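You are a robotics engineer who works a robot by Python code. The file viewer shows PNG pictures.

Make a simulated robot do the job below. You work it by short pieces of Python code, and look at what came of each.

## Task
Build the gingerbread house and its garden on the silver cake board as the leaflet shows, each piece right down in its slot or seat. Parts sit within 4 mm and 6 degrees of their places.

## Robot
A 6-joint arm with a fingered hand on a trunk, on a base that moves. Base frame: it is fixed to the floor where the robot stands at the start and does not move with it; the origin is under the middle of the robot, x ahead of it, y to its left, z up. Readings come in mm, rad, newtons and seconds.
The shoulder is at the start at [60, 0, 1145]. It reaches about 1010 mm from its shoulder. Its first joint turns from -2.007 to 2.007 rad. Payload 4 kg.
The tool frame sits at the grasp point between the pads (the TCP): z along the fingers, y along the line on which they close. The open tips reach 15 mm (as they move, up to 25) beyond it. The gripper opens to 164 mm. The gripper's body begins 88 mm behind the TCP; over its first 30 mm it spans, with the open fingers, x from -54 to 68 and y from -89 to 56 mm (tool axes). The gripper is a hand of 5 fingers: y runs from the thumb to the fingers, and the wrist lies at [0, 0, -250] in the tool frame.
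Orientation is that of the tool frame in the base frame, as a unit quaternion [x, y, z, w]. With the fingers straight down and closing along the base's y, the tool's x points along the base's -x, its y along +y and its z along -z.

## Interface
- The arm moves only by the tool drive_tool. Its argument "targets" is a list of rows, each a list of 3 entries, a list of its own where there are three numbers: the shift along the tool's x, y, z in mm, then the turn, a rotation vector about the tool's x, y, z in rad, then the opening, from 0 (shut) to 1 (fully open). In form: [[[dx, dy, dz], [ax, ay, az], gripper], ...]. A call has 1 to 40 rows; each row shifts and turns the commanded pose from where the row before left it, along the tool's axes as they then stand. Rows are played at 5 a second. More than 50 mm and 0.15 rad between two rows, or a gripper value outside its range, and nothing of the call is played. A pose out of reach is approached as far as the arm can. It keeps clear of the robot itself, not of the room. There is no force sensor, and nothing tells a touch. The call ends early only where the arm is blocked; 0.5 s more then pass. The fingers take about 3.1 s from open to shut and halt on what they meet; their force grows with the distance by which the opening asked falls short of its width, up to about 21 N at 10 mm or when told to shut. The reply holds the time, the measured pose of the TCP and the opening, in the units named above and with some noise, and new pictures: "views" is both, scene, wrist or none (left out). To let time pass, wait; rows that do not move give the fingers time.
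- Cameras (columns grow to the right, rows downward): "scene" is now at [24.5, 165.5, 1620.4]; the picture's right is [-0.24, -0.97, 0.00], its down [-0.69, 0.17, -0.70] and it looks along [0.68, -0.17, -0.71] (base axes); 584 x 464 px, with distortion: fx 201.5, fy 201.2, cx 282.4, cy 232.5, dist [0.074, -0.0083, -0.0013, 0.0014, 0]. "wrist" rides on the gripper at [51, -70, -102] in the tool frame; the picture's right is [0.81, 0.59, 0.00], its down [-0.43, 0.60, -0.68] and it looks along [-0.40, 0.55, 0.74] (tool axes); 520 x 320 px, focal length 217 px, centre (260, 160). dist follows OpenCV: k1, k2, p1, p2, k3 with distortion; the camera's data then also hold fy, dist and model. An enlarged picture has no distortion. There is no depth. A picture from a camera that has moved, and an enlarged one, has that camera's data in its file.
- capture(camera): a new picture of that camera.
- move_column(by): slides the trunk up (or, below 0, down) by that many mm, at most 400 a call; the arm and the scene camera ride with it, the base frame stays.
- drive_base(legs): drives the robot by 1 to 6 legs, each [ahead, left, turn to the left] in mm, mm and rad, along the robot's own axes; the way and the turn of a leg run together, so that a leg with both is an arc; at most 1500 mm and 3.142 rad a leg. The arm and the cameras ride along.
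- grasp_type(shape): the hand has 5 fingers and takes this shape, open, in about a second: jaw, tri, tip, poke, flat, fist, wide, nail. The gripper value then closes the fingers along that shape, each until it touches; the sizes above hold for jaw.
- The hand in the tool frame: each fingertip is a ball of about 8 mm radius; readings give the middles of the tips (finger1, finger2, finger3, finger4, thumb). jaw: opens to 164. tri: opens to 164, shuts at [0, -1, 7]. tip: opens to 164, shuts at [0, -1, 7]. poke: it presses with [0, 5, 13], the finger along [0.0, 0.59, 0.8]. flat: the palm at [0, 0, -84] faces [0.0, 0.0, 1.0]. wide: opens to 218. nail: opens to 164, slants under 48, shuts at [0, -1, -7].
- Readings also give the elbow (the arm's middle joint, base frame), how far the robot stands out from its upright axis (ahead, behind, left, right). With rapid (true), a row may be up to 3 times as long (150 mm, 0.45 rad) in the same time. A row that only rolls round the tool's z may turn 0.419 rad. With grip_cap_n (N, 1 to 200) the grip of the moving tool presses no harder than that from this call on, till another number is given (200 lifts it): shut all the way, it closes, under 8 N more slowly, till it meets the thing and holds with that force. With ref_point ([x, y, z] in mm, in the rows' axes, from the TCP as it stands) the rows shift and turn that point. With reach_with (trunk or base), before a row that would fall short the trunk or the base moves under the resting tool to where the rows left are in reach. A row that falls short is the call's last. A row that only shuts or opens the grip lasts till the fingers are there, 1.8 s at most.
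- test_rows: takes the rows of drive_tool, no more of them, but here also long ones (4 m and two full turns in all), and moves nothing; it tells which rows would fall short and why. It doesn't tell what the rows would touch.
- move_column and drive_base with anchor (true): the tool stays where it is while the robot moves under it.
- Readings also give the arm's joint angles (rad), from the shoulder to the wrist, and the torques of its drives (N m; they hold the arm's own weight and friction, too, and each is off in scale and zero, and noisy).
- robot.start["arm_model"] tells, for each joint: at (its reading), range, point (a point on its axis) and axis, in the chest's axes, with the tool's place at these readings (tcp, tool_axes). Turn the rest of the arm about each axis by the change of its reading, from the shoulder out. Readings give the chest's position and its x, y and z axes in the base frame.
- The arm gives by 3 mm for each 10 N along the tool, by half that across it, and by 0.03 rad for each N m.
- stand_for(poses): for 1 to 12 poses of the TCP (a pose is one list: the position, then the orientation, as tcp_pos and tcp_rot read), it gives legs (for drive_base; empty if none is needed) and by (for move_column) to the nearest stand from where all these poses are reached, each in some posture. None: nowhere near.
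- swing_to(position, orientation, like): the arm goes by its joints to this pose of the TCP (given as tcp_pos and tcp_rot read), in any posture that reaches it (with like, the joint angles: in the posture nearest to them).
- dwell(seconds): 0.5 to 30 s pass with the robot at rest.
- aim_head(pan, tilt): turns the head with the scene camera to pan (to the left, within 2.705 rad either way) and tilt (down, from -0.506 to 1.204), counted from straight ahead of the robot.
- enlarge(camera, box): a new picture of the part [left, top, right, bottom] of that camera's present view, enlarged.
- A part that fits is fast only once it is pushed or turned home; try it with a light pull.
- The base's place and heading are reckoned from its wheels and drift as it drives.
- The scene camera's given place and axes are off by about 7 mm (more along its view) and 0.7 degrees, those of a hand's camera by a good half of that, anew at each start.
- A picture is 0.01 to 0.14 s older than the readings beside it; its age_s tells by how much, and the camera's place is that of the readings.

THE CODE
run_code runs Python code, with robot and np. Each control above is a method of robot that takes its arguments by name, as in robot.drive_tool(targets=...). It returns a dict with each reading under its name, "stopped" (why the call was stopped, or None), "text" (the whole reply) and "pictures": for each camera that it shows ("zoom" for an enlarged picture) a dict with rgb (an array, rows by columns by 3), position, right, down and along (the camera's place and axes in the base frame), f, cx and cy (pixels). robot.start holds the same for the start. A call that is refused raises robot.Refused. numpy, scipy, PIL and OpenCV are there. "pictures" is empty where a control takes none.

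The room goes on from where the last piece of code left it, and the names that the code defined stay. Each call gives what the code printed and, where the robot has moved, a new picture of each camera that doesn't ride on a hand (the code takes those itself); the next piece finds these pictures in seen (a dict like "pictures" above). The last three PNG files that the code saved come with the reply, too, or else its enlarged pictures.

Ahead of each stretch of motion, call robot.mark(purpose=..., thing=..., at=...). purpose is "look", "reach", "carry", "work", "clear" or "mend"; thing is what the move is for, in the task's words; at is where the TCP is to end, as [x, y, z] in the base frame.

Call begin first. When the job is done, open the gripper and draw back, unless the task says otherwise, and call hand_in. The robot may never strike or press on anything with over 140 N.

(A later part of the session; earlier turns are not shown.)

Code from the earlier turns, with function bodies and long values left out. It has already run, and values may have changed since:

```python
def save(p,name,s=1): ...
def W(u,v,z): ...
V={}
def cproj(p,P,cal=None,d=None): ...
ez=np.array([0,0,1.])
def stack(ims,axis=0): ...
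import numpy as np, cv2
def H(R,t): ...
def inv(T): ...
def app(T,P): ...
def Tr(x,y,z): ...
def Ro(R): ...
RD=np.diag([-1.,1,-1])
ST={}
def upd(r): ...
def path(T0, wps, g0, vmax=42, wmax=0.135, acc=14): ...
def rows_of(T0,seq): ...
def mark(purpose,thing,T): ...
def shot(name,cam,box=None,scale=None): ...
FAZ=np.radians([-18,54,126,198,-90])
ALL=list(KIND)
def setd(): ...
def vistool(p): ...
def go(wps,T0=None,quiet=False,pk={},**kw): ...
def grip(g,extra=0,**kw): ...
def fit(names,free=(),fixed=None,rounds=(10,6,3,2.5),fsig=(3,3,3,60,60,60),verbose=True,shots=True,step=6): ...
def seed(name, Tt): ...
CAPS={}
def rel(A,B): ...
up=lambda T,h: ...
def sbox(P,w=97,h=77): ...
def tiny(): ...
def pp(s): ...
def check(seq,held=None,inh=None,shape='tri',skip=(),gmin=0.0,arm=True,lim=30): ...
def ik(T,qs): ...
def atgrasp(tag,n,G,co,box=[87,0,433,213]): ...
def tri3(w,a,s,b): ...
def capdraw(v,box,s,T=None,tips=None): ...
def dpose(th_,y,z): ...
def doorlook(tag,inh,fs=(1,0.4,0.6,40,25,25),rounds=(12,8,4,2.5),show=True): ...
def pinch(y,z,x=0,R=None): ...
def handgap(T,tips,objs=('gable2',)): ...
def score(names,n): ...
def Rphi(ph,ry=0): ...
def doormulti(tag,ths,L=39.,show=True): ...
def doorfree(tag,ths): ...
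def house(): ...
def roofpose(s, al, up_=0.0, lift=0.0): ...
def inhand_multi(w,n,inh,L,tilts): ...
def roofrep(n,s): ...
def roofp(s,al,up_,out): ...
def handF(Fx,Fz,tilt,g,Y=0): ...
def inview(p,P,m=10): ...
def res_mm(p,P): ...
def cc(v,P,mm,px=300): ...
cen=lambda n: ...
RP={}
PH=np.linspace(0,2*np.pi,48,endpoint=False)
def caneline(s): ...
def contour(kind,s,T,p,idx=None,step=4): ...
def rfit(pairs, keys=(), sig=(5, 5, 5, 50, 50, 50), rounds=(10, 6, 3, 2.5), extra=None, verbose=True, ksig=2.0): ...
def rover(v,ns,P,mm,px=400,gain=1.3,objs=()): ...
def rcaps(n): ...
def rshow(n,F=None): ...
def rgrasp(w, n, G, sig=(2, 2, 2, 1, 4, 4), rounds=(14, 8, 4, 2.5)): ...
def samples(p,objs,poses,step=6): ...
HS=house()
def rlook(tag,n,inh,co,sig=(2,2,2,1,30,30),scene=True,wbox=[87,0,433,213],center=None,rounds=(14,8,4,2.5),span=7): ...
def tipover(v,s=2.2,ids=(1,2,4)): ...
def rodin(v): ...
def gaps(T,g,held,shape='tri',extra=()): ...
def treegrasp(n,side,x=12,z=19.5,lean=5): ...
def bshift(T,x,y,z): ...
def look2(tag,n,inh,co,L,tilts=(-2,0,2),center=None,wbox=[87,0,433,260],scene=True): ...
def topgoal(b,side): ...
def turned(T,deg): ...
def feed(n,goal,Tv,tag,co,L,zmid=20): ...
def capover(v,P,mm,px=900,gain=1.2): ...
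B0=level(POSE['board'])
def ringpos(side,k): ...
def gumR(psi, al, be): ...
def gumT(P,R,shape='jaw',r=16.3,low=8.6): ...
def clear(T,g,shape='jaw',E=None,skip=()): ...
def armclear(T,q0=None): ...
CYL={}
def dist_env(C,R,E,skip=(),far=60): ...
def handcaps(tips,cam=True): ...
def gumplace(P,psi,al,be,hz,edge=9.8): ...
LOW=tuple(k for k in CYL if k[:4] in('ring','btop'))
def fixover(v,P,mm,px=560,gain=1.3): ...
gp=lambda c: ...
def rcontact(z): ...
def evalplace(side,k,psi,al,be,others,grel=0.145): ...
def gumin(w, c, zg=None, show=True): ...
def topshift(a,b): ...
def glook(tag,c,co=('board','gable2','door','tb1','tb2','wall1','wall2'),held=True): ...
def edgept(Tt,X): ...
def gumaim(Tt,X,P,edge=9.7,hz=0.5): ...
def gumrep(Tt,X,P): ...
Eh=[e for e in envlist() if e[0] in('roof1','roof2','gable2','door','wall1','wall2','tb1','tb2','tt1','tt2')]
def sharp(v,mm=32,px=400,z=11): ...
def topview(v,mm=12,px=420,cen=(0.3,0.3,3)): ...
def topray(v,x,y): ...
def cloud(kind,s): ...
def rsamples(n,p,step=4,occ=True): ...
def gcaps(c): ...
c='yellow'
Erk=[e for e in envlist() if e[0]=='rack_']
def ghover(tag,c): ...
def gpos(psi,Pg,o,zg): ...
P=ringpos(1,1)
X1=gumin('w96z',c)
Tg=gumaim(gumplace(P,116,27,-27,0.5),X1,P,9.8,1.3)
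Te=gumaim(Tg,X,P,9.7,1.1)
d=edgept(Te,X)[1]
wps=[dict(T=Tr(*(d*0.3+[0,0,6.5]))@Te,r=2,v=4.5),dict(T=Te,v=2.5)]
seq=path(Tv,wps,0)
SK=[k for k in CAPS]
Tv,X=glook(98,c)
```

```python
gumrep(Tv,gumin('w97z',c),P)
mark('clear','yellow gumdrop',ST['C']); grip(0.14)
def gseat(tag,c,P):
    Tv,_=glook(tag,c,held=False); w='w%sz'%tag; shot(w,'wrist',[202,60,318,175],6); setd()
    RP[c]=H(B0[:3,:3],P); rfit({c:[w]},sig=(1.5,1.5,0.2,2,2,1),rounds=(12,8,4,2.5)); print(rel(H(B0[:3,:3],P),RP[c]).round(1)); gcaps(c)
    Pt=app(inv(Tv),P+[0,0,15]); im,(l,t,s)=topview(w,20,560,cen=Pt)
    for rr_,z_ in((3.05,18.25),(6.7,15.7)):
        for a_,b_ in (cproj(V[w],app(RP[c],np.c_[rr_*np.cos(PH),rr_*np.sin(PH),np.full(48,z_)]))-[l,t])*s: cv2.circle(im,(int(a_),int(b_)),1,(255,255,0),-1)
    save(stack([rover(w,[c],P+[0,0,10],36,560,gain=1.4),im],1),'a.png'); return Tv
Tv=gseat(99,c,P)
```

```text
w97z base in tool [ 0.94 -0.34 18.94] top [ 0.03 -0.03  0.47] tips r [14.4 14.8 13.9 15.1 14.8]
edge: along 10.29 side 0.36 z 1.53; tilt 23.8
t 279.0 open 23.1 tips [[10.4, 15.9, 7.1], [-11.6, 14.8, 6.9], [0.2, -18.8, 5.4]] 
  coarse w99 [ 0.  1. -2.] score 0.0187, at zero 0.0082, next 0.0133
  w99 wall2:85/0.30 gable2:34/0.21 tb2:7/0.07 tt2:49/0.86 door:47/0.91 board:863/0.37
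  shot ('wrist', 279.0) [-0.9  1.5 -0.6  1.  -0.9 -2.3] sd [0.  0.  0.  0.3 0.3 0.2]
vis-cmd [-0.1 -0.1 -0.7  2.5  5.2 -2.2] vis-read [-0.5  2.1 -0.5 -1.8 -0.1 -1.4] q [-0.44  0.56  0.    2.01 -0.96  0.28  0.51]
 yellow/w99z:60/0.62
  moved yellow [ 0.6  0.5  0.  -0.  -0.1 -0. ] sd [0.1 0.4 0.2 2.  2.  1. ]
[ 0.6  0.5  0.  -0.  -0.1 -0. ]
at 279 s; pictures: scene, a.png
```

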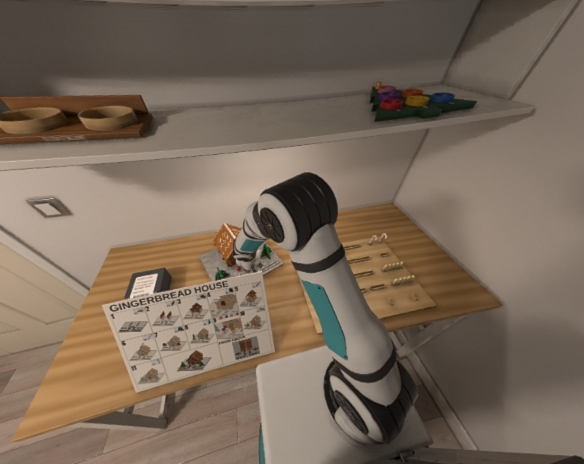

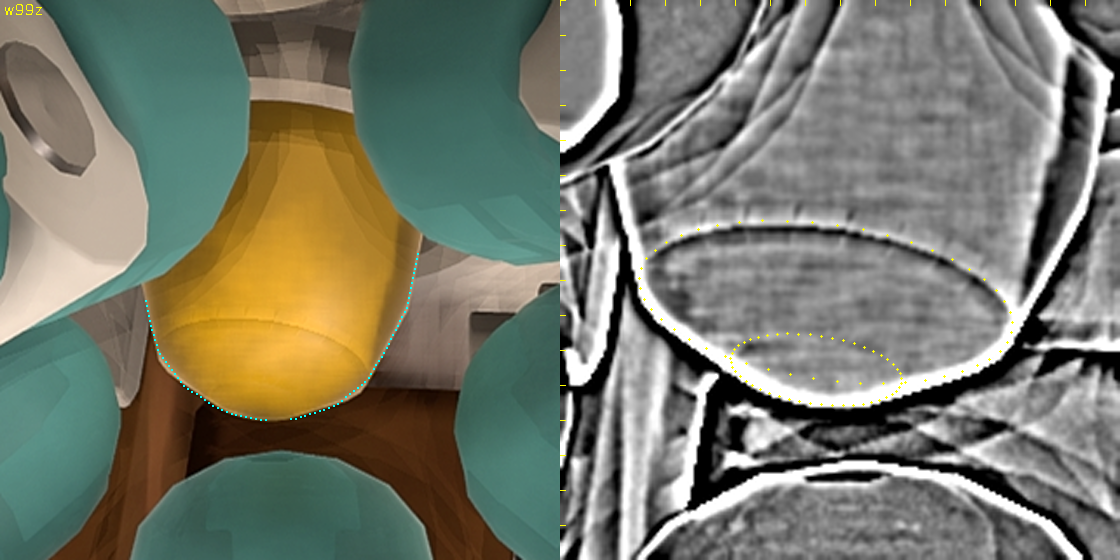

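```python
shot('lf','scene',[190,300,287,377],6); save(V['lf'],'a.png',2)
ZG=12.5
def evalfront(side,psi,al,be,edge=9.6):
    P=ringpos(side,2); T=gumplace(P,psi,al,be,0.7,edge); sk=[k for k in CAPS if k not in('red','yellow','rod','gp')]+list(LOW)
    lo=clear(T,0.09,E=[],skip=list(CAPS)+['sockL','sockR']); b=clear(T,0.135,skip=sk+['sockL','sockR']); s=clear(T,0.09,E=[],skip=list(CAPS)+list(LOW)); s2=clear(T,0.135,E=[],skip=list(CAPS)+list(LOW))
    return T,round(float(lo[0]),1),(round(float(b[0]),1),b[1]),round(float(s[0]),1),round(float(s2[0]),1)
for sd in(-1,1):
  res_=[]
  for al in(9,12,15,18):
    for be in(-60,-45,-30,-15,0,15,30,45,60):
        out=[(evalfront(sd,psi,al,be),psi) for psi in range(54,126,3)]; f=lambda x:min(x[0][2][0]-2,x[0][4]+0.7,x[0][3],x[0][1]); o=max(out,key=f); res_.append((round(f(o),1),al,be,o[1],o[0][1:],round(float(armclear(o[0][0])[0]))))
  for r_ in sorted(res_,reverse=True)[:7]: print(sd,r_)
```

```text
-1 (1.4, 18, -60, 69, (1.6, (3.4, 'f2prox/roof1'), 2.5, 1.6), 48)
-1 (1.2, 12, -45, 66, (1.6, (3.2, 'f2tip/red'), 1.5, 0.6), 62)
-1 (1.1, 18, -45, 69, (1.4, (6.4, 'f2tip/red'), 1.1, 0.4), 39)
-1 (0.9, 15, -45, 69, (1.5, (5.0, 'f2tip/red'), 0.9, 0.7), 51)
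-1 (0.8, 15, -60, 72, (1.6, (2.8, 'f2prox/roof1'), 1.0, 0.5), 58)
-1 (0.8, 12, -30, 66, (1.5, (4.0, 'f2tip/red'), 0.8, 0.4), 59)
-1 (0.6, 18, 60, 57, (1.4, (3.3, 'f2tip/red'), 0.8, -0.1), 90)
1 (1.1, 18, 45, 111, (1.4, (6.0, 'f3tip/yellow'), 1.1, 0.4), 99)
1 (0.9, 15, 45, 111, (1.5, (4.7, 'f3tip/yellow'), 0.9, 0.7), 99)
1 (0.8, 12, 45, 114, (1.6, (2.8, 'f3tip/yellow'), 1.5, 0.6), 99)
1 (0.8, 12, 30, 114, (1.5, (3.6, 'f3tip/yellow'), 0.8, 0.4), 97)
1 (0.6, 18, 60, 108, (1.6, (2.6, 'f3prox/roof2'), 1.3, 0.9), 99)
1 (0.6, 18, -60, 123, (1.4, (3.1, 'f3tip/yellow'), 0.8, -0.1), 67)
1 (0.2, 9, 15, 114, (1.6, (2.5, 'f3tip/yellow'), 0.2, 0.1), 95)
at 279 s; pictures: a.png
```

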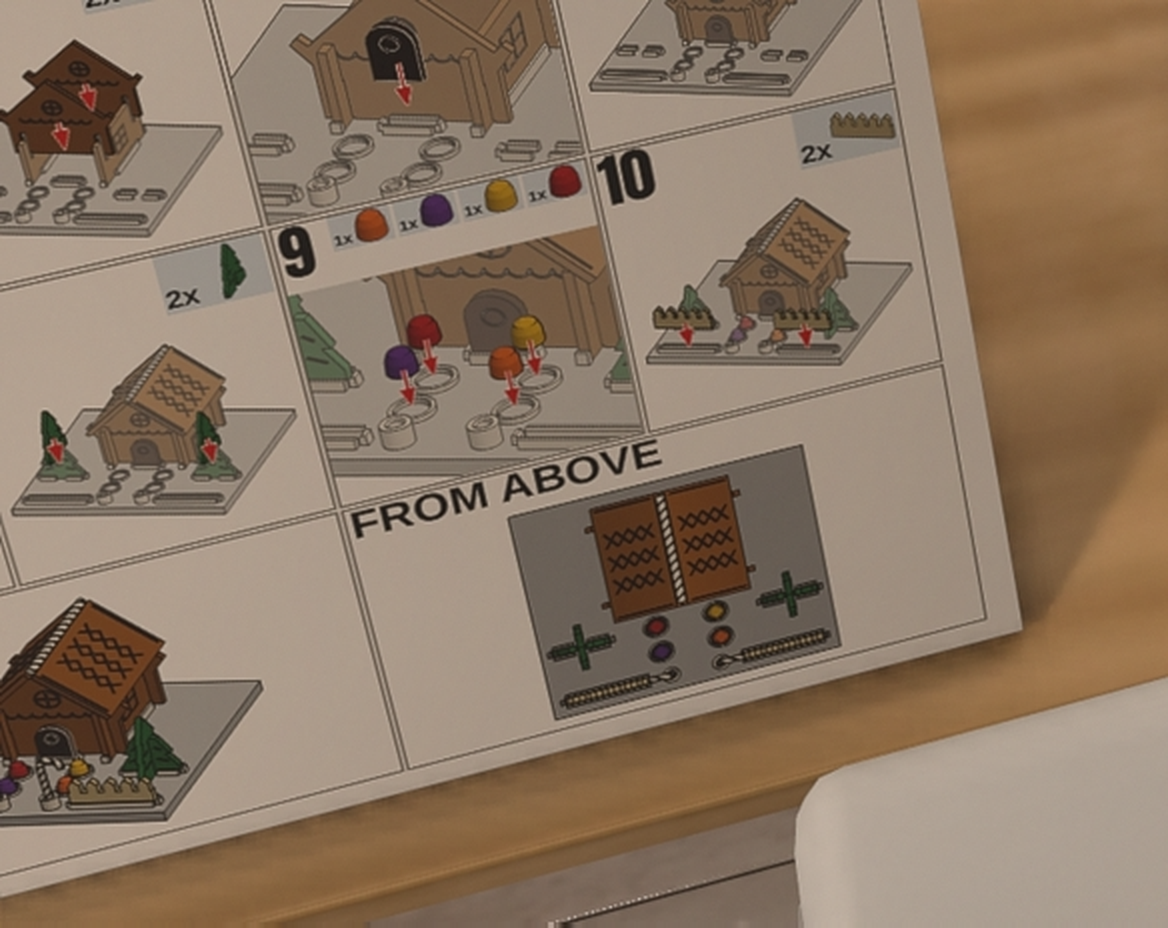

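```python
c='purple'; Pg=RP[c][:3,3].copy(); G=gpos(18,Pg,0,ZG); Hv=up(G,15)
wps=[dict(T=bshift(Tv,-3,-6,9),r=5,v=10),dict(T=H(gumR(114,22,-24),bshift(Tv,-8,-40,34)[:3,3]),r=16,g=0.17,v=25),dict(T=H(gumR(108,8,-10),app(B0,[60,-195,70])),r=35),dict(T=H(gumR(100,0,0),app(B0,[200,-205,75])),r=70),dict(T=up(Hv,30),r=22),dict(T=Hv,g=0.17,v=12)]
seq=path(Tv,wps,ST['g']); check(seq,shape='jaw',lim=35); tiny()
```

```text
hand 17 rows: f3prox/roof2 3@0, f1tip/sockR 24@3, f4tip/purple 17@15, f3tip/purple 11@16
arm 17 rows: leaflet 42@1
joint 17 rows:
at 279 s; pictures: a.png
```

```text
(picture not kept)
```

```python
wps[0]['T']=bshift(Tv,-3,-9,8); seq=path(Tv,wps,ST['g']); check(seq,shape='jaw',lim=20)
print([round(float(clear(T,round(g,3),E=[],skip=[k for k in CAPS if k!='yellow']+list(CYL))[0]),1) for T,g in path(Tv,wps[:1],ST['g'],vmax=2)])
mark('reach','purple gumdrop',G); go(wps,T0=Tv)
Tv=ghover(100,c)
shot('s100','scene',sbox(app(HS,[0,-90,30])),6); fit(['s100'],verbose=False)
save(rover('w100',[c],app(Tv,[0,0,20]),200,800,objs=['rack_']),'a.png'); save(rover('s100',['red','yellow'],app(HS,[0,-100,10]),130,700,gain=1.0),'b.png')
```

```text
hand 17 rows: f3tip/yellow 5@0, f3prox/roof2 6@1, f4tip/purple 17@15, f3tip/purple 11@16
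arm 17 rows: leaflet 40@1
joint 17 rows: 
[4.1, 7.2]
t 282.8 17 rows; uvz [ 770.8 -336.   884.1] psi 18.13 z-axis [ 0.  0. -1.] err [-0.6 -1.9 -0.2 -4.5  0.2 -2.3] open 26.9 chest z 1144.6
  coarse w100 [-1.  1.  0.] score 0.0232, at zero 0.0115, next 0.0208
  w100 rack_:1140/0.41
  shot ('wrist', 282.8) [-0.   2.6  0.3 12.7 -5.  -1.3] sd [0.1 0.2 0.1 1.5 0.7 0.4]
vis-cmd [ 1.  -1.5 -0.8  5.   2.5  2.7]
 purple/w100:38/0.17
  moved purple [-0.1 -0.3 -0.  -0.  -0.  -0. ] sd [0.1 0.1 0.1 1.  1.  1. ]
purple [ 772.34 -335.05  849.86] yaw,rx,ry [-0.  0.  0.]
drop in tool [-1.3  1.5 34.8]
at 283 s; pictures: scene, a.png, b.png
```

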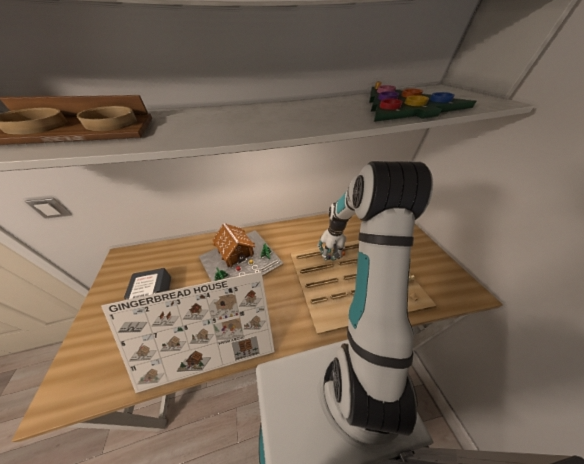

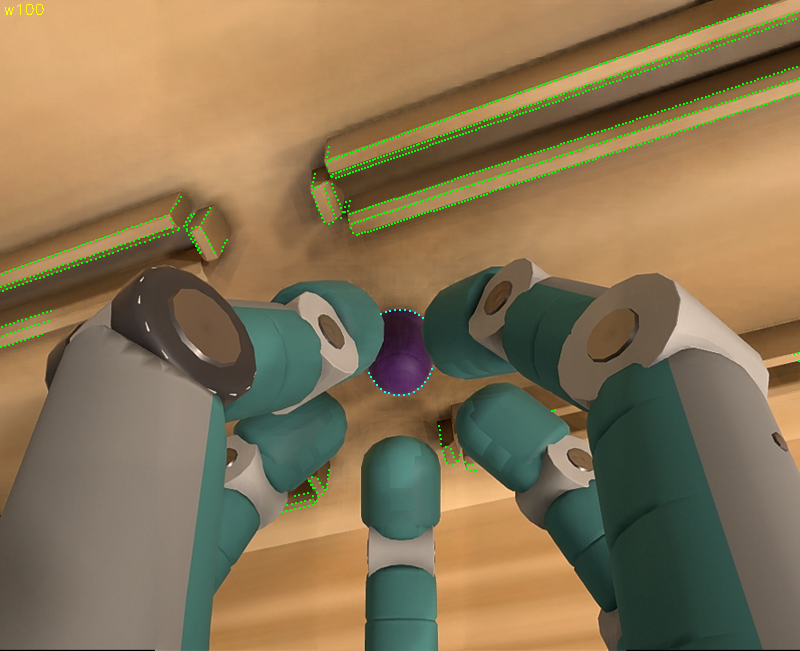

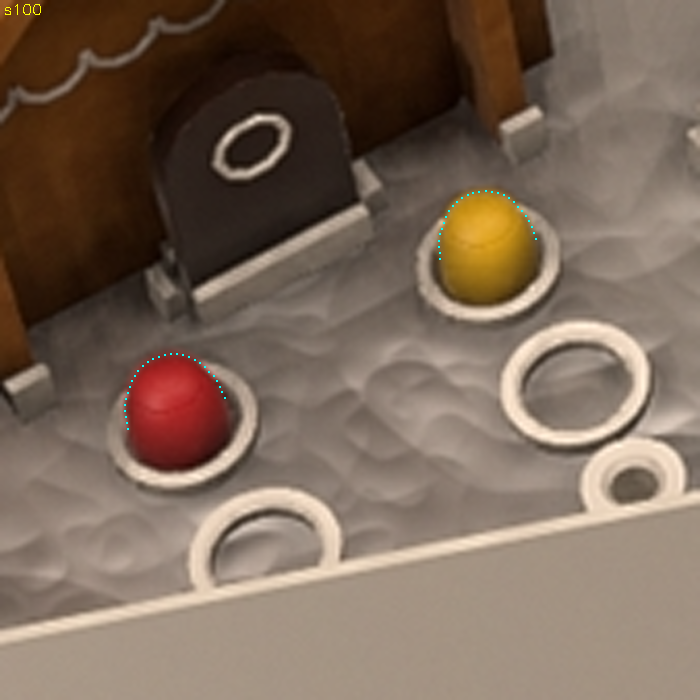

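```python
Pg=RP[c][:3,3].copy(); G=gpos(18,Pg,0,12.2)
go([dict(T=up(G,9),r=3,g=0.155,v=6),dict(T=G,g=0.14,v=4)],T0=Tv); grip(0,grip_cap_n=2)
shot('w101z','wrist',[202,70,318,175],6); seed('w101z',G); X0=gumin('w101z',c)
P=ringpos(-1,2); Tg=gumaim(gumplace(P,141,16,-45,0.5),X0,P,9.6,1.0)
mark('carry','purple gumdrop',Tg); go([dict(T=up(ST['C'],27),v=9)])
shot('w102z','wrist',[202,70,318,175],6); seed('w102z',ST['C']); X1=gumin('w102z',c)
save(stack([topview(v)[0] for v in('w101z','w102z')]+[rover('w102z',[c],app(vistool(V['w102z']),[0,0,10]),40,420,gain=1.8)],1),'a.png')
CAPS.pop(c,None); Tg=gumaim(gumplace(P,141,16,-45,0.5),X1,P,9.6,1.0)
wps=[dict(T=H(gumR(108,0,0),app(B0,[205,-200,70])),r=70,v=38),dict(T=H(gumR(132,8,-30),app(B0,[40,-172,66])),r=40,v=38),dict(T=bshift(Tg,-2,-8,32),r=12,v=28),dict(T=bshift(Tg,-2,-3,16),v=14)]
seq=path(ST['C'],wps,0.1); seq=[(T,0.09) for T,g in seq]; check(seq,held=c,inh=X1,shape='jaw',lim=35)
```

```text
t 283.9 4 rows; uvz [ 772.2 -336.7  866.6] psi 17.98 z-axis [ 0.01 -0.   -1.  ] err [ -1.5  -0.6   2.  -10.1  -5.7   0.5] open 23.1 chest z 1144.6
t 285.0 open 13.1 tips [[9.4, 12.0, 7.0], [-8.2, 12.4, 6.4], [0.0, -15.1, 7.0]] 
w101z base in tool [ 0.54 -0.44 17.28] top [ 0.59  0.62 -1.19] tips r [15.6 15.2 14.9 14.5 15.1]
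t 286.2 4 rows; uvz [ 773.  -335.8  894.2] psi 17.98 z-axis [ 0.01 -0.   -1.  ] err [ -0.9   0.4   1.4 -10.1  -5.7   0.5] open 13.2 chest z 1144.6
w102z base in tool [ 0.89  0.06 17.41] top [ 0.3   0.16 -1.08] tips r [15.6 15.2 14.9 14.5 15.1]
hand 15 rows: f3tip/rack_ 25@0, f2tip/sockR 34@9, f1tip/sockR 31@10, f1tip/sockL 25@11, f3prox/roof1 11@13, f1tip/sockL 7@14
arm 15 rows: leaflet 52@14
joint 15 rows: 
part 15 rows: rack_ 29@0, sockR 28@10, sockL 14@14
at 286 s; pictures: scene, a.png
```

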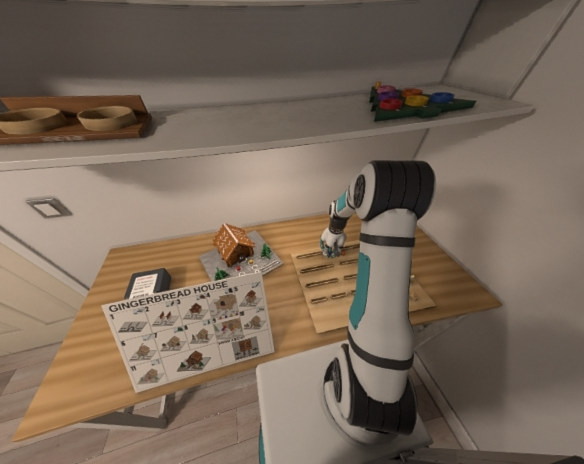

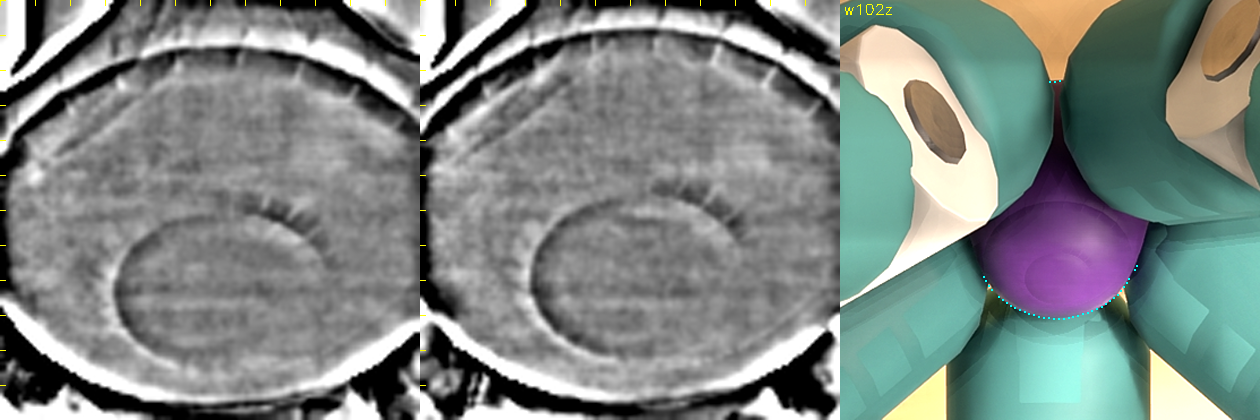

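```python
def tune(P,X,psi0,als,bes,nb):
    out=[]
    for al in als:
        for be in bes:
            for psi in range(psi0-9,psi0+10,3):
                T=gumaim(gumplace(P,psi,al,be,0.5),X,P,9.5,1.8); sk=[k for k in CAPS if k not in nb]
                lo=clear(T,0.095,E=[],skip=list(CAPS)+['sockL','sockR'])[0]; b=clear(T,0.135,skip=sk+list(CYL))[0]; s=clear(T,0.095,E=[],skip=list(CAPS)+list(LOW))[0]; s2=clear(T,0.135,E=[],skip=list(CAPS)+list(LOW))[0]
                out.append((round(float(min(lo+0.5,b-2,s,s2+0.7)),1),al,be,psi,np.round([lo,b,s,s2],1).tolist()))
    out.sort(reverse=True); return out[:5]
o=tune(P,X1,141,(12,14,16,18,20),(-60,-50,-40,-30),('red','yellow','rod')); print(*o,sep='\n')
_,al,be,psi,_=o[0]; Tg=gumaim(gumplace(P,psi,al,be,0.5),X1,P,9.5,1.8)
wps=[dict(T=H(gumR(108,0,0),app(B0,[205,-200,70])),r=70,v=38),dict(T=H(gumR(132,8,-30),app(B0,[40,-172,66])),r=40,v=38),dict(T=bshift(Tg,-2,-8,32),r=12,v=28),dict(T=bshift(Tg,-2,-3,16),v=14)]
seq=path(ST['C'],wps,0.1); seq=[(T,0.09) for T,g in seq]; check(seq,held=c,inh=X1,shape='jaw',lim=35); tiny()
```

```text
(1.3, 20, -60, 141, [0.8, 3.4, 2.1, 1.7])
(1.3, 20, -60, 138, [0.8, 3.3, 2.1, 1.2])
(1.1, 16, -50, 138, [0.6, 3.2, 1.8, 1.1])
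(1.0, 20, -50, 141, [0.5, 5.2, 1.2, 1.0])
(1.0, 20, -60, 144, [0.7, 3.8, 1.0, 0.6])
hand 15 rows: f3tip/rack_ 25@0, f2tip/sockR 34@9, f1tip/sockR 31@10, f3prox/roof1 7@14
arm 15 rows: leaflet 47@14
joint 15 rows: 
part 15 rows: rack_ 29@0, sockR 28@10, sockL 15@14
at 286 s; pictures: a.png
```

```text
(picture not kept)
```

```python
Tg=gumaim(gumplace(P,141,20,-50,0.5),X1,P,9.5,1.8)
wps=[dict(T=H(gumR(108,0,0),app(B0,[205,-200,70])),r=70,v=38),dict(T=H(gumR(132,9,-30),app(B0,[40,-172,66])),r=40,v=38),dict(T=bshift(Tg,-3,-10,32),r=12,v=28),dict(T=bshift(Tg,-4,-4,17),v=14)]
seq=path(ST['C'],wps,0.1); seq=[(T,0.09) for T,g in seq]; check(seq,held=c,inh=X1,shape='jaw',lim=35)
go(wps)
Tv,X=glook(103,c); print('tool vs goal (board axes)',(B0[:3,:3].T@(Tv[:3,3]-Tg[:3,3])).round(1),rel(Tg,Tv)[3:].round(0))
save(rover('w103',[c,'red','yellow'],app(Tv,[0,0,20]),240,1000,gain=1.1,objs=ALL),'a.png'); save(stack([topview(v)[0] for v in('w102z','w103z')],1),'b.png')
```

```text
hand 15 rows: f3tip/rack_ 25@0, f2tip/sockR 34@9, f1tip/sockR 31@10, f1tip/sockL 26@11, f3prox/roof1 20@12, f1tip/sockL 9@14
arm 15 rows: leaflet 39@14
joint 15 rows: 
part 15 rows: rack_ 29@0, sockR 29@10, sockL 15@14
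t 289.6 15 rows; uvz [759.7  80.2 894.4] psi 71.66 z-axis [ 0.31 -0.16 -0.94] err [ 1.7  0.5  1.7 -2.8 -9.8  6.4] open 12.8 chest z 1143.8
  coarse w103 [-2.  1.  1.] score 0.0223, at zero 0.0179, next 0.0166
  w103 wall1:11/0.47 wall2:10/0.77 gable2:34/0.29 roof2:35/0.44 tb1:30/0.26 tb2:102/1.03 tt2:98/0.67 board:791/0.24
  shot ('wrist', 289.6) [-1.1  0.4  0.4  4.3  1.  -0.1] sd [0.  0.1 0.  0.5 0.2 0.1]
vis-cmd [ 0.1  0.3  1.5 -3.  -8.4  5.3] vis-read [-1.6 -0.2 -0.2 -0.2  1.4 -1.1] q [-0.61  0.54  0.    1.94 -0.61  0.58 -0.14]
w103z base in tool [ 0.67 -0.54 17.8 ] top [ 0.21  0.24 -0.68] tips r [16.  15.2 15.  14.5 15.1]
tool vs goal (board axes) [-3.9 -3.6 15.5] [-3. -8.  5.]
at 290 s; pictures: scene, a.png, b.png
```

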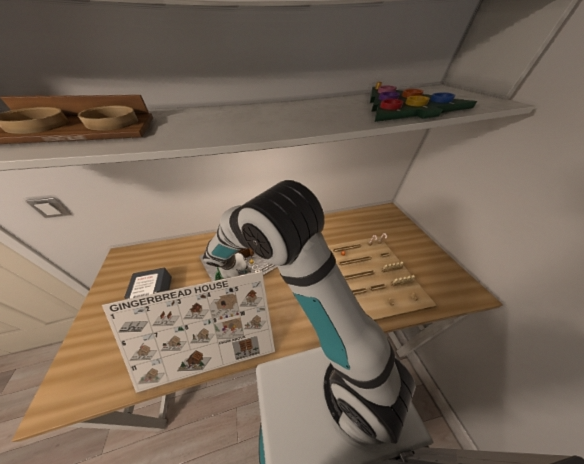

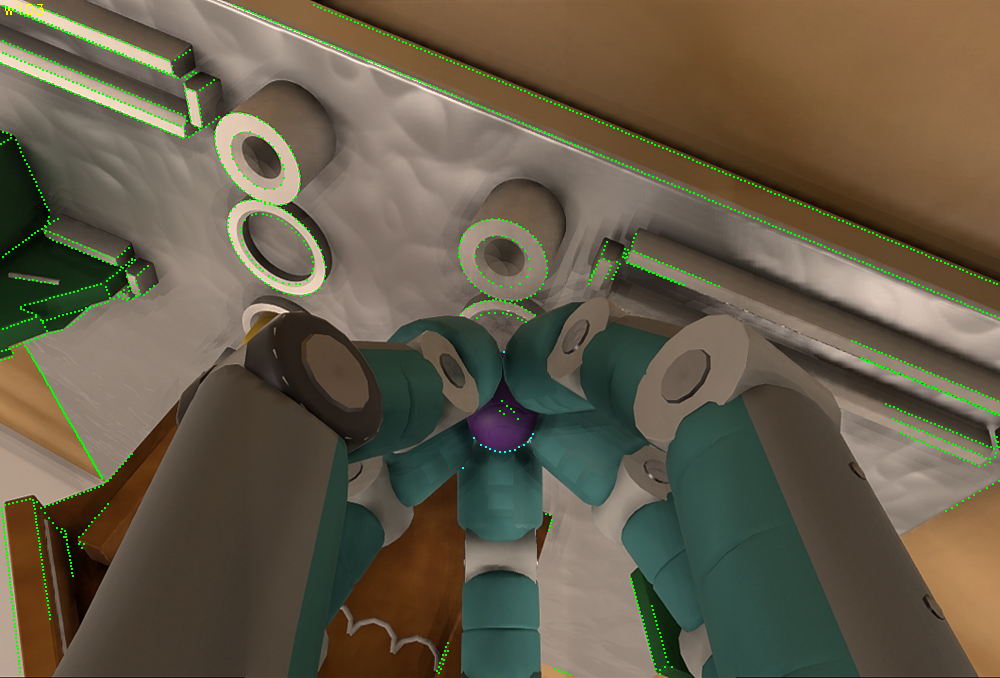

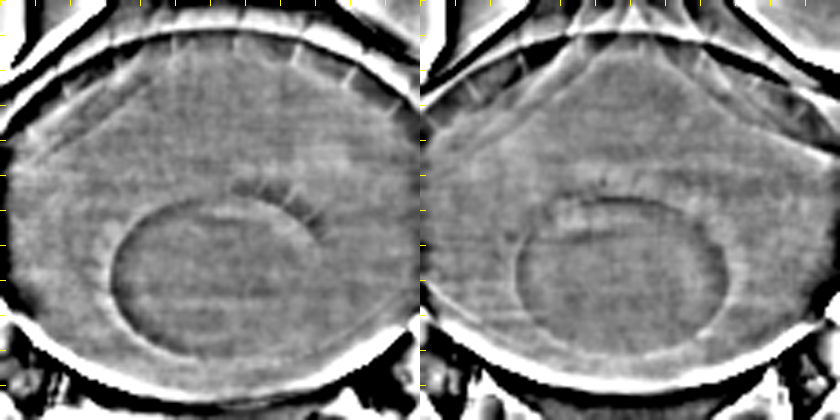

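```python
Xa=X.copy(); Xa[:3,3]=(X[:3,3]+X1[:3,3])/2
Te=gumaim(Tg,Xa,P,9.5,1.7); d=edgept(Te,Xa)[1]
wps=[dict(T=Tr(*(d*0.3+[0,0,8]))@Te,r=2.5,v=5),dict(T=Te,v=2.8)]
def pathgaps(seq,g,nb):
    sk=[k for k in CAPS if k not in nb]
    print([(round(float(clear(T,g,E=Eh,skip=sk+list(CYL))[0]),1),round(float(clear(T,g,E=[],skip=list(CAPS)+list(LOW))[0]),1),round(float(clear(T,g,E=[],skip=list(CAPS)+['sockL','sockR'])[0]),1)) for T,_ in seq])
pathgaps(path(Tv,wps,0),0.095,('red','yellow'))
go(wps,T0=Tv)
Tv,X=glook(104,c); gumrep(Tv,Xa,P); pathgaps([(Tv,0)],0.135,('red','yellow'))
save(stack([topview(v)[0] for v in('w103z','w104z')]+[rover('w104',[c],app(Tv,[0,0,14]),80,420,gain=1.5,objs=['board'])],1),'a.png')
```

```text
[(8.3, 5.8, 12.3), (7.1, 3.5, 8.1), (7.4, 2.5, 5.6), (8.0, 1.8, 3.1), (7.2, 1.6, 0.7)]
t 290.9 5 rows; uvz [764.3  77.8 878.4] psi 71.73 z-axis [ 0.3  -0.17 -0.94] err [ 1.7 -0.2  0.8  3.1  0.1  3. ] open 12.8 chest z 1143.8
  coarse w104 [-2.  1. -1.] score 0.0227, at zero 0.0084, next 0.0162
  w104 wall2:21/0.70 gable2:52/0.33 roof2:32/0.46 tb1:26/0.20 tb2:90/1.15 tt2:66/0.92 board:717/0.20
  shot ('wrist', 290.9) [-2.3  1.2 -0.3  2.2 -0.4 -0.2] sd [0.  0.1 0.  0.5 0.3 0.1]
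vis-cmd [-0.7  0.2  0.2  4.4 -0.2  1.7] vis-read [-2.5  0.4 -0.6  1.3 -0.3 -1.3] q [-0.6   0.59  0.    1.92 -0.61  0.56 -0.14]
w104z base in tool [ 0.58 -0.39 17.87] top [ 0.24  0.25 -0.61] tips r [15.5 15.2 15.  14.5 15.1]
edge: along 8.82 side -0.32 z 1.78; tilt 19.3
[(4.8, 1.5, 1.4)]
at 291 s; pictures: scene, a.png
```

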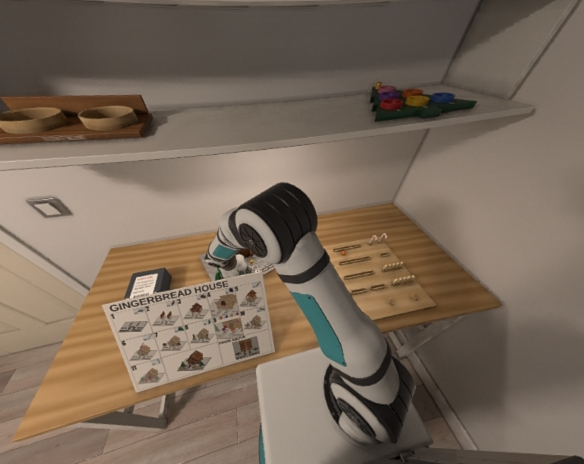

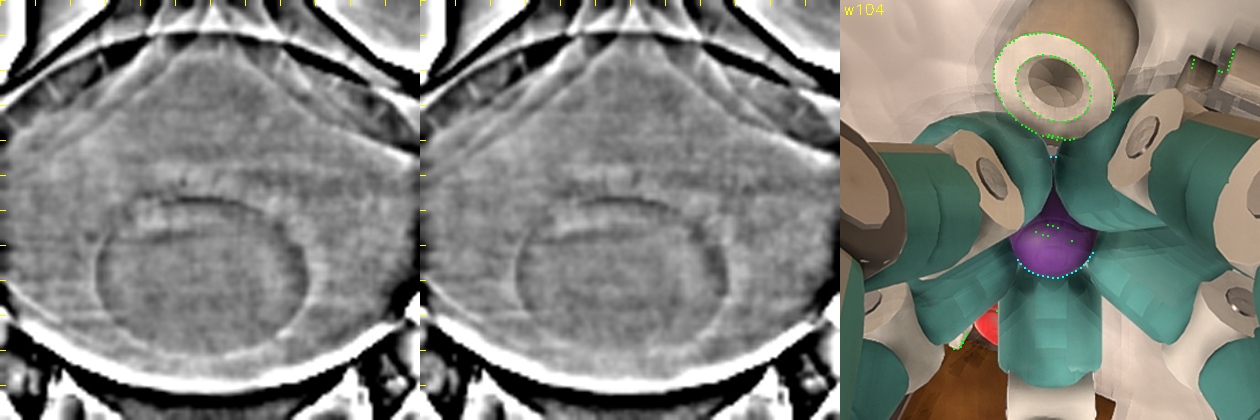

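```python
go([dict(T=Tr(*(d*1.2+np.cross(ez,d)*0.3))@Tv,v=3)],T0=Tv)
Tv,X=glook(105,c); gumrep(Tv,Xa,P)
mark('clear','purple gumdrop',ST['C']); grip(0.135)
Tv=gseat(106,c,P)
```

```text
t 291.5 1 rows; uvz [764.2  78.1 878.9] psi 71.73 z-axis [ 0.3  -0.17 -0.94] err [ 1.3 -0.2  0.5 -1.3  0.3  1.3] open 12.9 chest z 1143.8
  coarse w105 [-1.  0.  1.] score 0.0217, at zero 0.0188, next 0.0163
  w105 wall2:20/0.61 gable2:49/0.35 roof2:31/0.44 tb1:29/0.19 tb2:86/1.20 tt2:68/0.96 board:700/0.21
  shot ('wrist', 291.5) [-0.9  0.1  0.6  3.7  1.3 -1.5] sd [0.  0.1 0.  0.5 0.3 0.1]
vis-cmd [-0.  -0.8  0.7 -0.8 -0.8 -0.3] vis-read [-1.3 -0.6  0.1  0.5 -1.  -1.6] q [-0.6   0.59  0.    1.92 -0.62  0.56 -0.14]
w105z base in tool [ 0.42  0.14 17.95] top [ 0.22 -0.01 -0.55] tips r [15.5 15.2 13.9 14.9 15.1]
edge: along 9.51 side 0.70 z 1.20; tilt 19.3
t 292.7 open 21.1 tips [[12.3, 16.3, 7.1], [-12.2, 16.4, 7.2], [0.1, -18.9, 6.8]] 
  coarse w106 [-1.  0.  1.] score 0.0213, at zero 0.0173, next 0.0166
  w106 gable2:34/0.31 roof2:28/0.30 tb1:42/0.29 tb2:87/1.08 tt2:67/0.88 door:6/0.45 board:686/0.22
  shot ('wrist', 292.7) [-0.9  0.1  0.8  3.9  1.4 -1.7] sd [0.  0.1 0.  0.5 0.3 0.2]
vis-cmd [ 0.  -0.5  0.7 -0.1 -0.2 -0.2] vis-read [-1.3 -0.5  0.2  1.2 -0.4 -1.5] q [-0.6   0.59  0.    1.92 -0.62  0.56 -0.14]
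 purple/w106z:62/0.52
  moved purple [ 0.1  0.2 -0.  -0.  -0.1  0. ] sd [0.  0.3 0.2 2.  2.  1. ]
[ 0.1  0.2 -0.  -0.  -0.1  0. ]
at 293 s; pictures: scene, a.png
```

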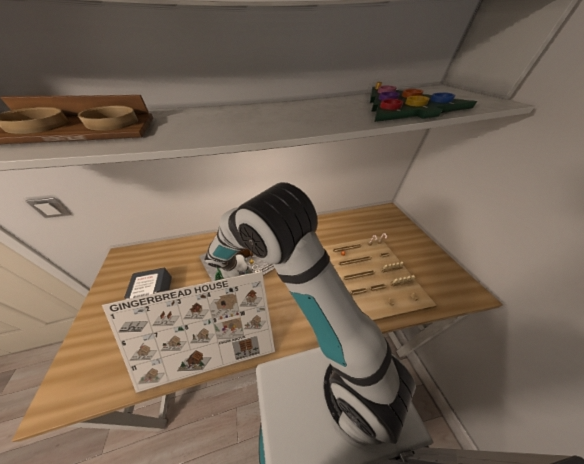

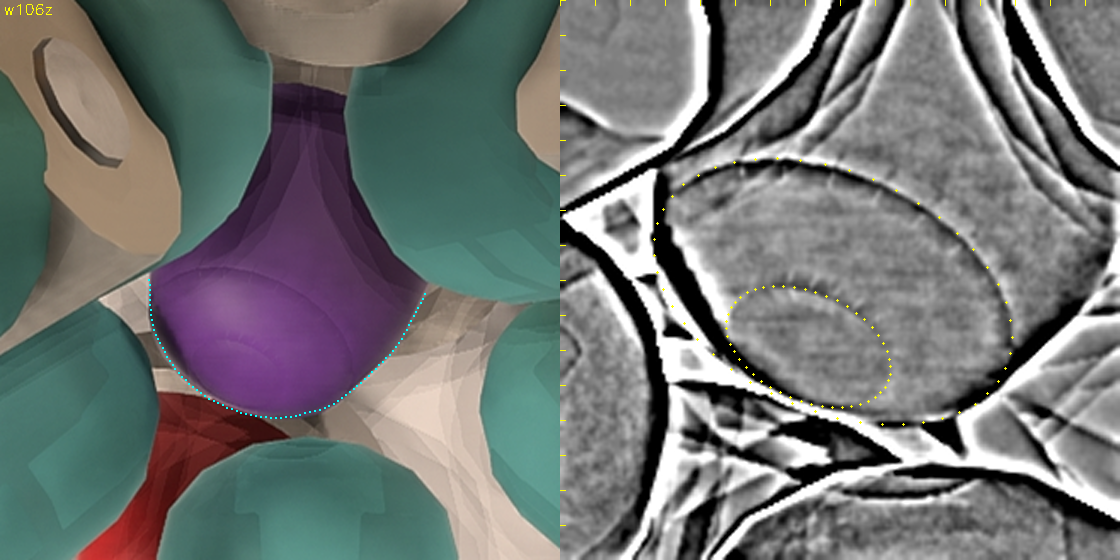

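```python
c='orange'; Pg=RP[c][:3,3].copy(); G=gpos(0,Pg,-1,15.5); Hv=up(G,11)
wps=[dict(T=bshift(Tv,-1.5,-1.5,13),r=4,v=8),dict(T=bshift(Tv,-2,-12,32),r=12,g=0.16,v=22),dict(T=H(gumR(125,8,-30),app(B0,[40,-180,70])),r=40),dict(T=H(gumR(95,0,0),app(B0,[210,-205,75])),r=70),dict(T=up(Hv,30),r=22),dict(T=Hv,g=0.16,v=12)]
pathgaps(path(Tv,[dict(wps[0],v=2.5)],0.135),0.135,('red','yellow','purple'))
seq=path(Tv,wps,ST['g']); check(seq,shape='jaw',lim=35); tiny()
```

```text
[(2.1, 1.2, 3.4), (3.5, 1.3, 5.3), (5.1, 1.7, 7.3), (5.3, 2.5, 9.3), (5.4, 3.3, 11.3), (5.6, 4.4, 13.4)]
hand 19 rows: f1tip/sockL 2@0, f3prox/roof1 15@2, f1tip/sockL 23@3, f2tip/sockL 33@4, f4tip/orange 29@15, f3tip/orange 16@17, f3tip/rack_ 8@18
arm 19 rows: leaflet 37@0
joint 19 rows:
at 293 s; pictures: a.png
```

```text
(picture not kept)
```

```python
mark('reach','orange gumdrop',G); go(wps,T0=Tv)
Tv=ghover(107,c)
shot('s107','scene',sbox(app(HS,[0,-90,30])),6); fit(['s107'],verbose=False)
save(rover('w107',[c],app(Tv,[0,0,20]),200,800,objs=['rack_']),'a.png'); save(rover('s107',['red','yellow','purple'],app(HS,[0,-100,10]),130,700,gain=1.0),'b.png')
Pg=RP[c][:3,3].copy()
for o,zg,g in((-1,16.3,0.12),(-7,15.6,0.12),(-5.5,12.3,0.122),(-5,12.3,0.1)): print(o,zg,clear(gpos(0,Pg,o,zg),g,E=Erk,skip=[c]))
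```

```text
t 297.5 19 rows; uvz [ 778.2 -408.2  881.8] psi 0.38 z-axis [-0.  0. -1.] err [ 1.4  0.7  1.   2.8  0.3 -6.6] open 25.1 chest z 1143.4
  coarse w107 [0. 0. 0.] score 0.0219, at zero 0.0219, next 0.0177
  w107 rack_:820/0.27
  shot ('wrist', 297.5) [ 0.2 -0.2  0.5  2.6  2.   1.3] sd [0.1 0.2 0.  1.2 0.4 0.4]
vis-cmd [ 1.   0.8  0.8  2.7  2.9 -5.8]
 orange/w107:36/0.53
  moved orange [ 0.4 -0.2  0.  -0.   0.  -0. ] sd [0.1 0.1 0.1 1.  1.  1. ]
orange [ 778.91 -409.78  849.77] yaw,rx,ry [-0.    0.01  0.  ]
drop in tool [-1.3  0.7 32.1]
-1 16.3 (np.float64(1.3405091372487608), 'f2tip/rack_')
-7 15.6 (np.float64(4.707189305700517), 'f2tip/rack_')
-5.5 12.3 (np.float64(1.0622033853104913), 'f3tip/rack_')
-5 12.3 (np.float64(1.6892949480909305), 'f2tip/rack_')
at 298 s; pictures: scene, a.png, b.png
```

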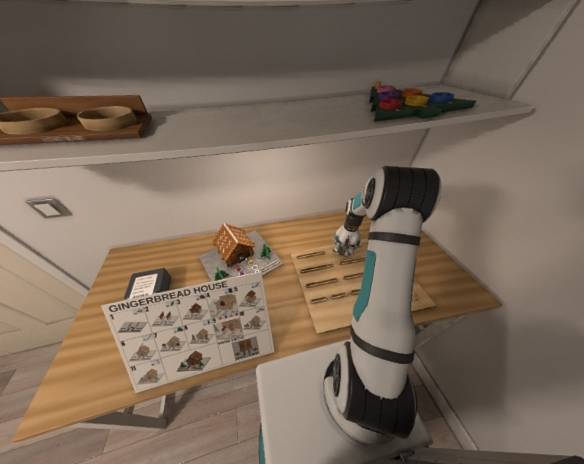

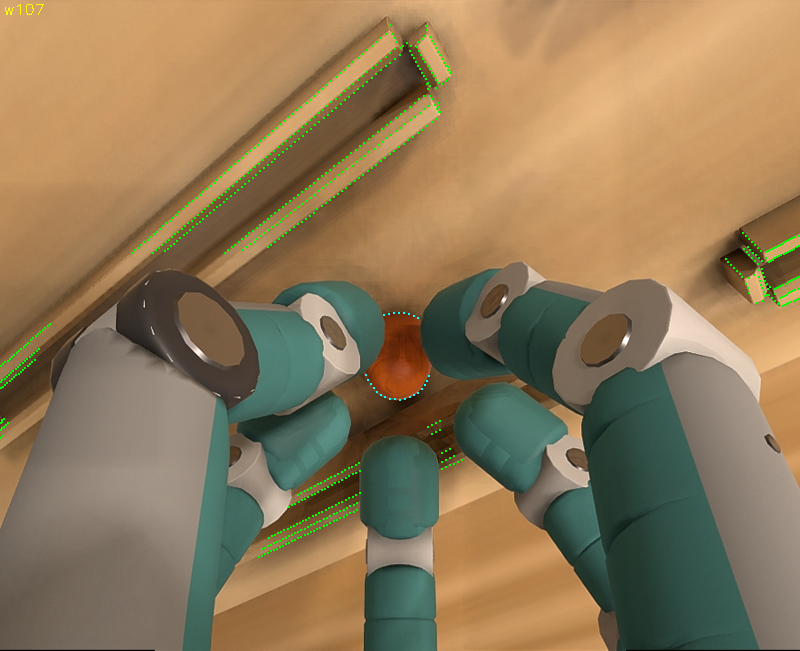

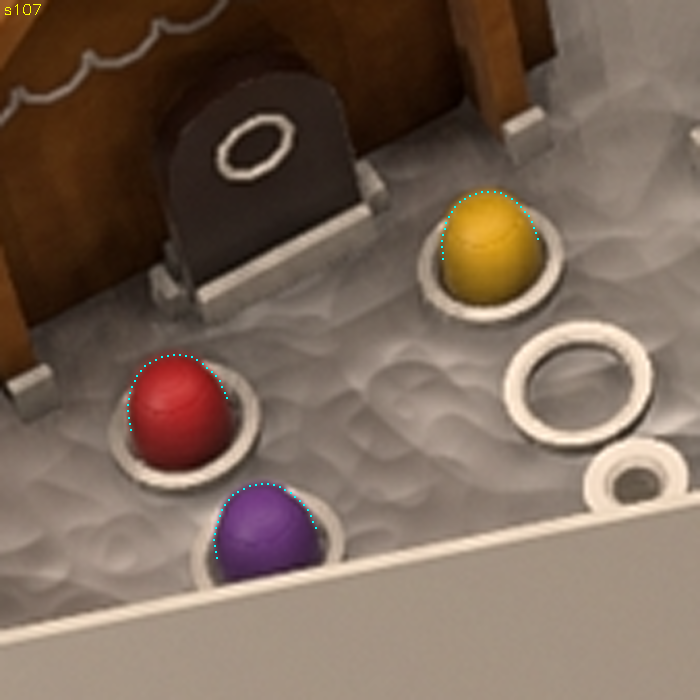

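```python
wps=[dict(T=gpos(0,Pg,-1,20),g=0.125,r=2,v=5),dict(T=gpos(0,Pg,-1.5,16.3),g=0.12,r=1.5,v=3),dict(T=gpos(0,Pg,-7.5,15.3),r=1,v=3),dict(T=gpos(0,Pg,-6.5,12.3),g=0.122,v=2.5)]
go(wps,T0=Tv); G=ST['C'].copy()
shot('w108','wrist',[60,0,460,240],3); seed('w108',G); fit(['w108'],rounds=(8,5,3,2.5)); Tv=vistool(V['w108']); print('vis-G',rel(G,Tv).round(1),'zg',Tv[2,3]-849.9-6.5,clear(Tv,0.125,E=Erk,skip=[c]))
shot('w108z','wrist',[202,70,318,175],6); setd(); RP[c][:2,3]=(Tv[:3,3]+W(2,0,0))[:2]; rfit({c:['w108z']},sig=(2,2,0.1,1,1,1),rounds=(16,10,6,3)); rshow(c); print('drop in tool',app(inv(Tv),RP[c][:3,3]).round(1))
save(rover('w108z',[c],app(Tv,[0,0,10]),50,600,gain=1.5,objs=['rack_']),'a.png')
```

```text
t 299.2 6 rows; uvz [ 773.2 -412.2  869. ] psi -0.20 z-axis [ 0. -0. -1.] err [-2.5  0.8 -0.4 -4.1 -1.9  3.4] open 19.2 chest z 1143.4
  w108 rack_:460/0.61
  shot ('wrist', 299.2) [ -3.4  -3.1  -1.2 -15.9  13.6  -2.4] sd [0.1 0.2 0.1 1.2 0.5 0.4]
vis-G [  0.3  -0.6  -0.7 -24.6  -5.7  -7.5] zg 12.913098018092796 (np.float64(2.899981456372995), 'f2tip/rack_')
 orange/w108z:67/0.42
  moved orange [ 1.   0.2  0.  -0.   0.1 -0. ] sd [0.1 0.1 0.1 1.  1.  1. ]
orange [ 774.82 -409.35  849.81] yaw,rx,ry [-0.    0.    0.01]
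drop in tool [ 0.3  2.5 19.6]
at 299 s; pictures: scene, a.png
```

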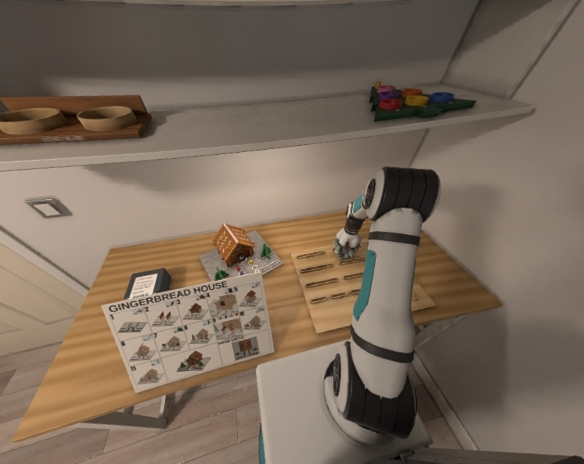

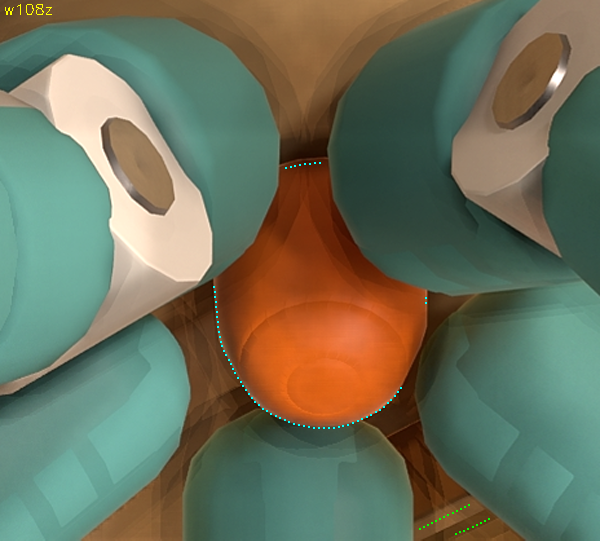

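```python
G2=G@Tr(0,1.3,0.5)
r=upd(robot.drive_tool(targets=rows_of(G,[(G2,0.122),(G2,0)]),grip_cap_n=2)); ST['g']=0; ST['C']=G2.copy(); print(r['time'],r['opening'])
shot('w109z','wrist',[202,70,318,175],6); seed('w109z',G2); X0=gumin('w109z',c)
P=ringpos(1,2); Tg=gumaim(gumplace(P,111,18,45,0.5),X0,P,9.6,1.0)
mark('carry','orange gumdrop',Tg); go([dict(T=up(ST['C'],27),v=9)])
shot('w110z','wrist',[202,70,318,175],6); seed('w110z',ST['C']); X1=gumin('w110z',c)
save(stack([topview(v)[0] for v in('w109z','w110z')]+[rover('w110z',[c],app(vistool(V['w110z']),[0,0,10]),40,420,gain=1.5)],1),'a.png')
CAPS.pop(c,None)
o=tune(P,X1,111,(14,16,18,20),(60,50,40,30),('red','yellow','purple','rod')); print(*o,sep='\n')
```

```text
300.2 10.9
w109z base in tool [ 0.13  0.55 16.92] top [ 0.39  0.21 -1.57] tips r [14.2 15.2 14.5 15.3 13.5]
t 301.4 4 rows; uvz [ 773.6 -409.8  895.3] psi -0.20 z-axis [ 0. -0. -1.] err [ 0.  -0.2 -0.2 -4.1 -1.9  3.4] open 11.4 chest z 1143.4
w110z base in tool [-0.23  0.33 16.68] top [ 0.38  0.2  -1.81] tips r [14.2 15.2 14.5 15.3 13.5]
(0.8, 20, 50, 111, [0.3, 5.2, 0.9, 0.2])
(0.8, 18, 60, 114, [0.3, 2.9, 1.0, 0.1])
(0.8, 18, 50, 111, [0.3, 4.4, 0.9, 0.6])
(0.7, 18, 60, 111, [0.2, 2.8, 1.7, 1.3])
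(0.7, 16, 50, 111, [0.4, 3.7, 0.7, 0.5])
at 301 s; pictures: scene, a.png
```

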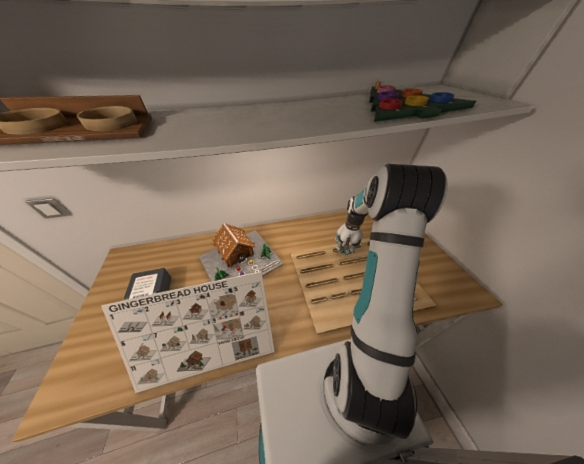

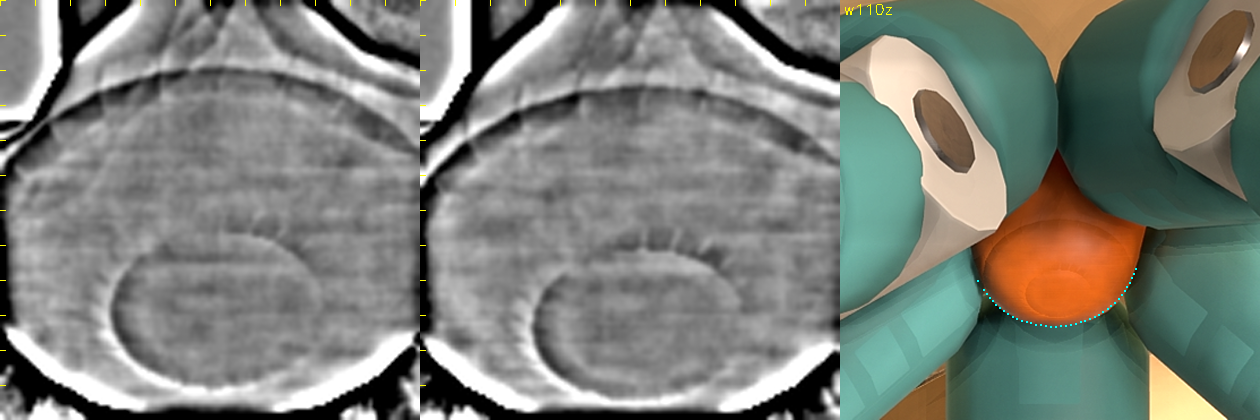

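```python
def gumin(w,c,zg=None,show=True,zs=5.0):
    Tt=vistool(V[w]); tp=V[w]['tips']; zz=6.5+(ZG if zg is None else zg); A=np.c_[np.cos(FAZ),np.sin(FAZ),np.ones(5)]; cc_=np.linalg.lstsq(A,np.hypot(tp[:,0],tp[:,1]),rcond=None)[0][:2]
    RP[c]=Tt@Tr(*cc_,zz)@Ro(RD)
    def ex(po,s):
        X=inv(Tt)@po[c]; p_=app(X,[0,0,10.]); return np.r_[(p_[:2]-cc_)/0.5,X[:2,2]/0.05,(X[2,3]-zz)/zs]
    rfit({c:[w]},sig=(3,3,3,150,150,1),rounds=(14,10,6,3,2.5),extra=ex,verbose=False); X=inv(Tt)@RP[c]
    if show: print(w,'base in tool',X[:3,3].round(2),'top',app(X,[0,0,18.5]).round(2),'tips centre',cc_.round(1))
    return X
ZG=12.0; X1=gumin('w110z',c,zg=12.2,zs=0.7)
o=tune(P,X1,111,(16,18,20),(60,50,40),('red','yellow','purple','rod')); print(*o,sep='\n')
Tg=gumaim(gumplace(P,111,20,50,0.5),X1,P,9.6,1.7)
wps=[dict(T=H(gumR(90,6,50),app(B0,[215,-190,72])),r=70,v=38),dict(T=H(gumR(107,17,50),app(B0,[75,-168,66])),r=25,v=38),dict(T=bshift(Tg,6,-8,30),r=10,v=26),dict(T=bshift(Tg,4,-4,17),v=14)]
seq=path(ST['C'],wps,0.1); seq=[(T,0.09) for T,g in seq]; check(seq,held=c,inh=X1,shape='jaw',lim=35); tiny()
```

```text
w110z base in tool [-0.41  1.3  17.59] top [-0.19  1.01 -0.9 ] tips centre [-0.3  0.6]
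(1.3, 18, 60, 111, [1.2, 3.5, 1.3, 0.7])
(1.1, 20, 60, 111, [1.1, 4.1, 1.1, 0.5])
(1.1, 16, 60, 111, [1.3, 3.1, 1.3, 0.9])
(0.7, 20, 60, 108, [1.1, 4.8, 0.7, 0.1])
(0.6, 16, 50, 111, [1.6, 5.1, 0.6, 0.3])
hand 15 rows: f3tip/rack_ 24@0, f2tip/rack_ 31@2, f3mid/tt2 27@10, f3prox/tt2 25@11, thtip/sockR 8@14
arm 15 rows: 
joint 15 rows: 
part 15 rows: rack_ 26@0, sockR 15@14
at 301 s; pictures: a.png
```

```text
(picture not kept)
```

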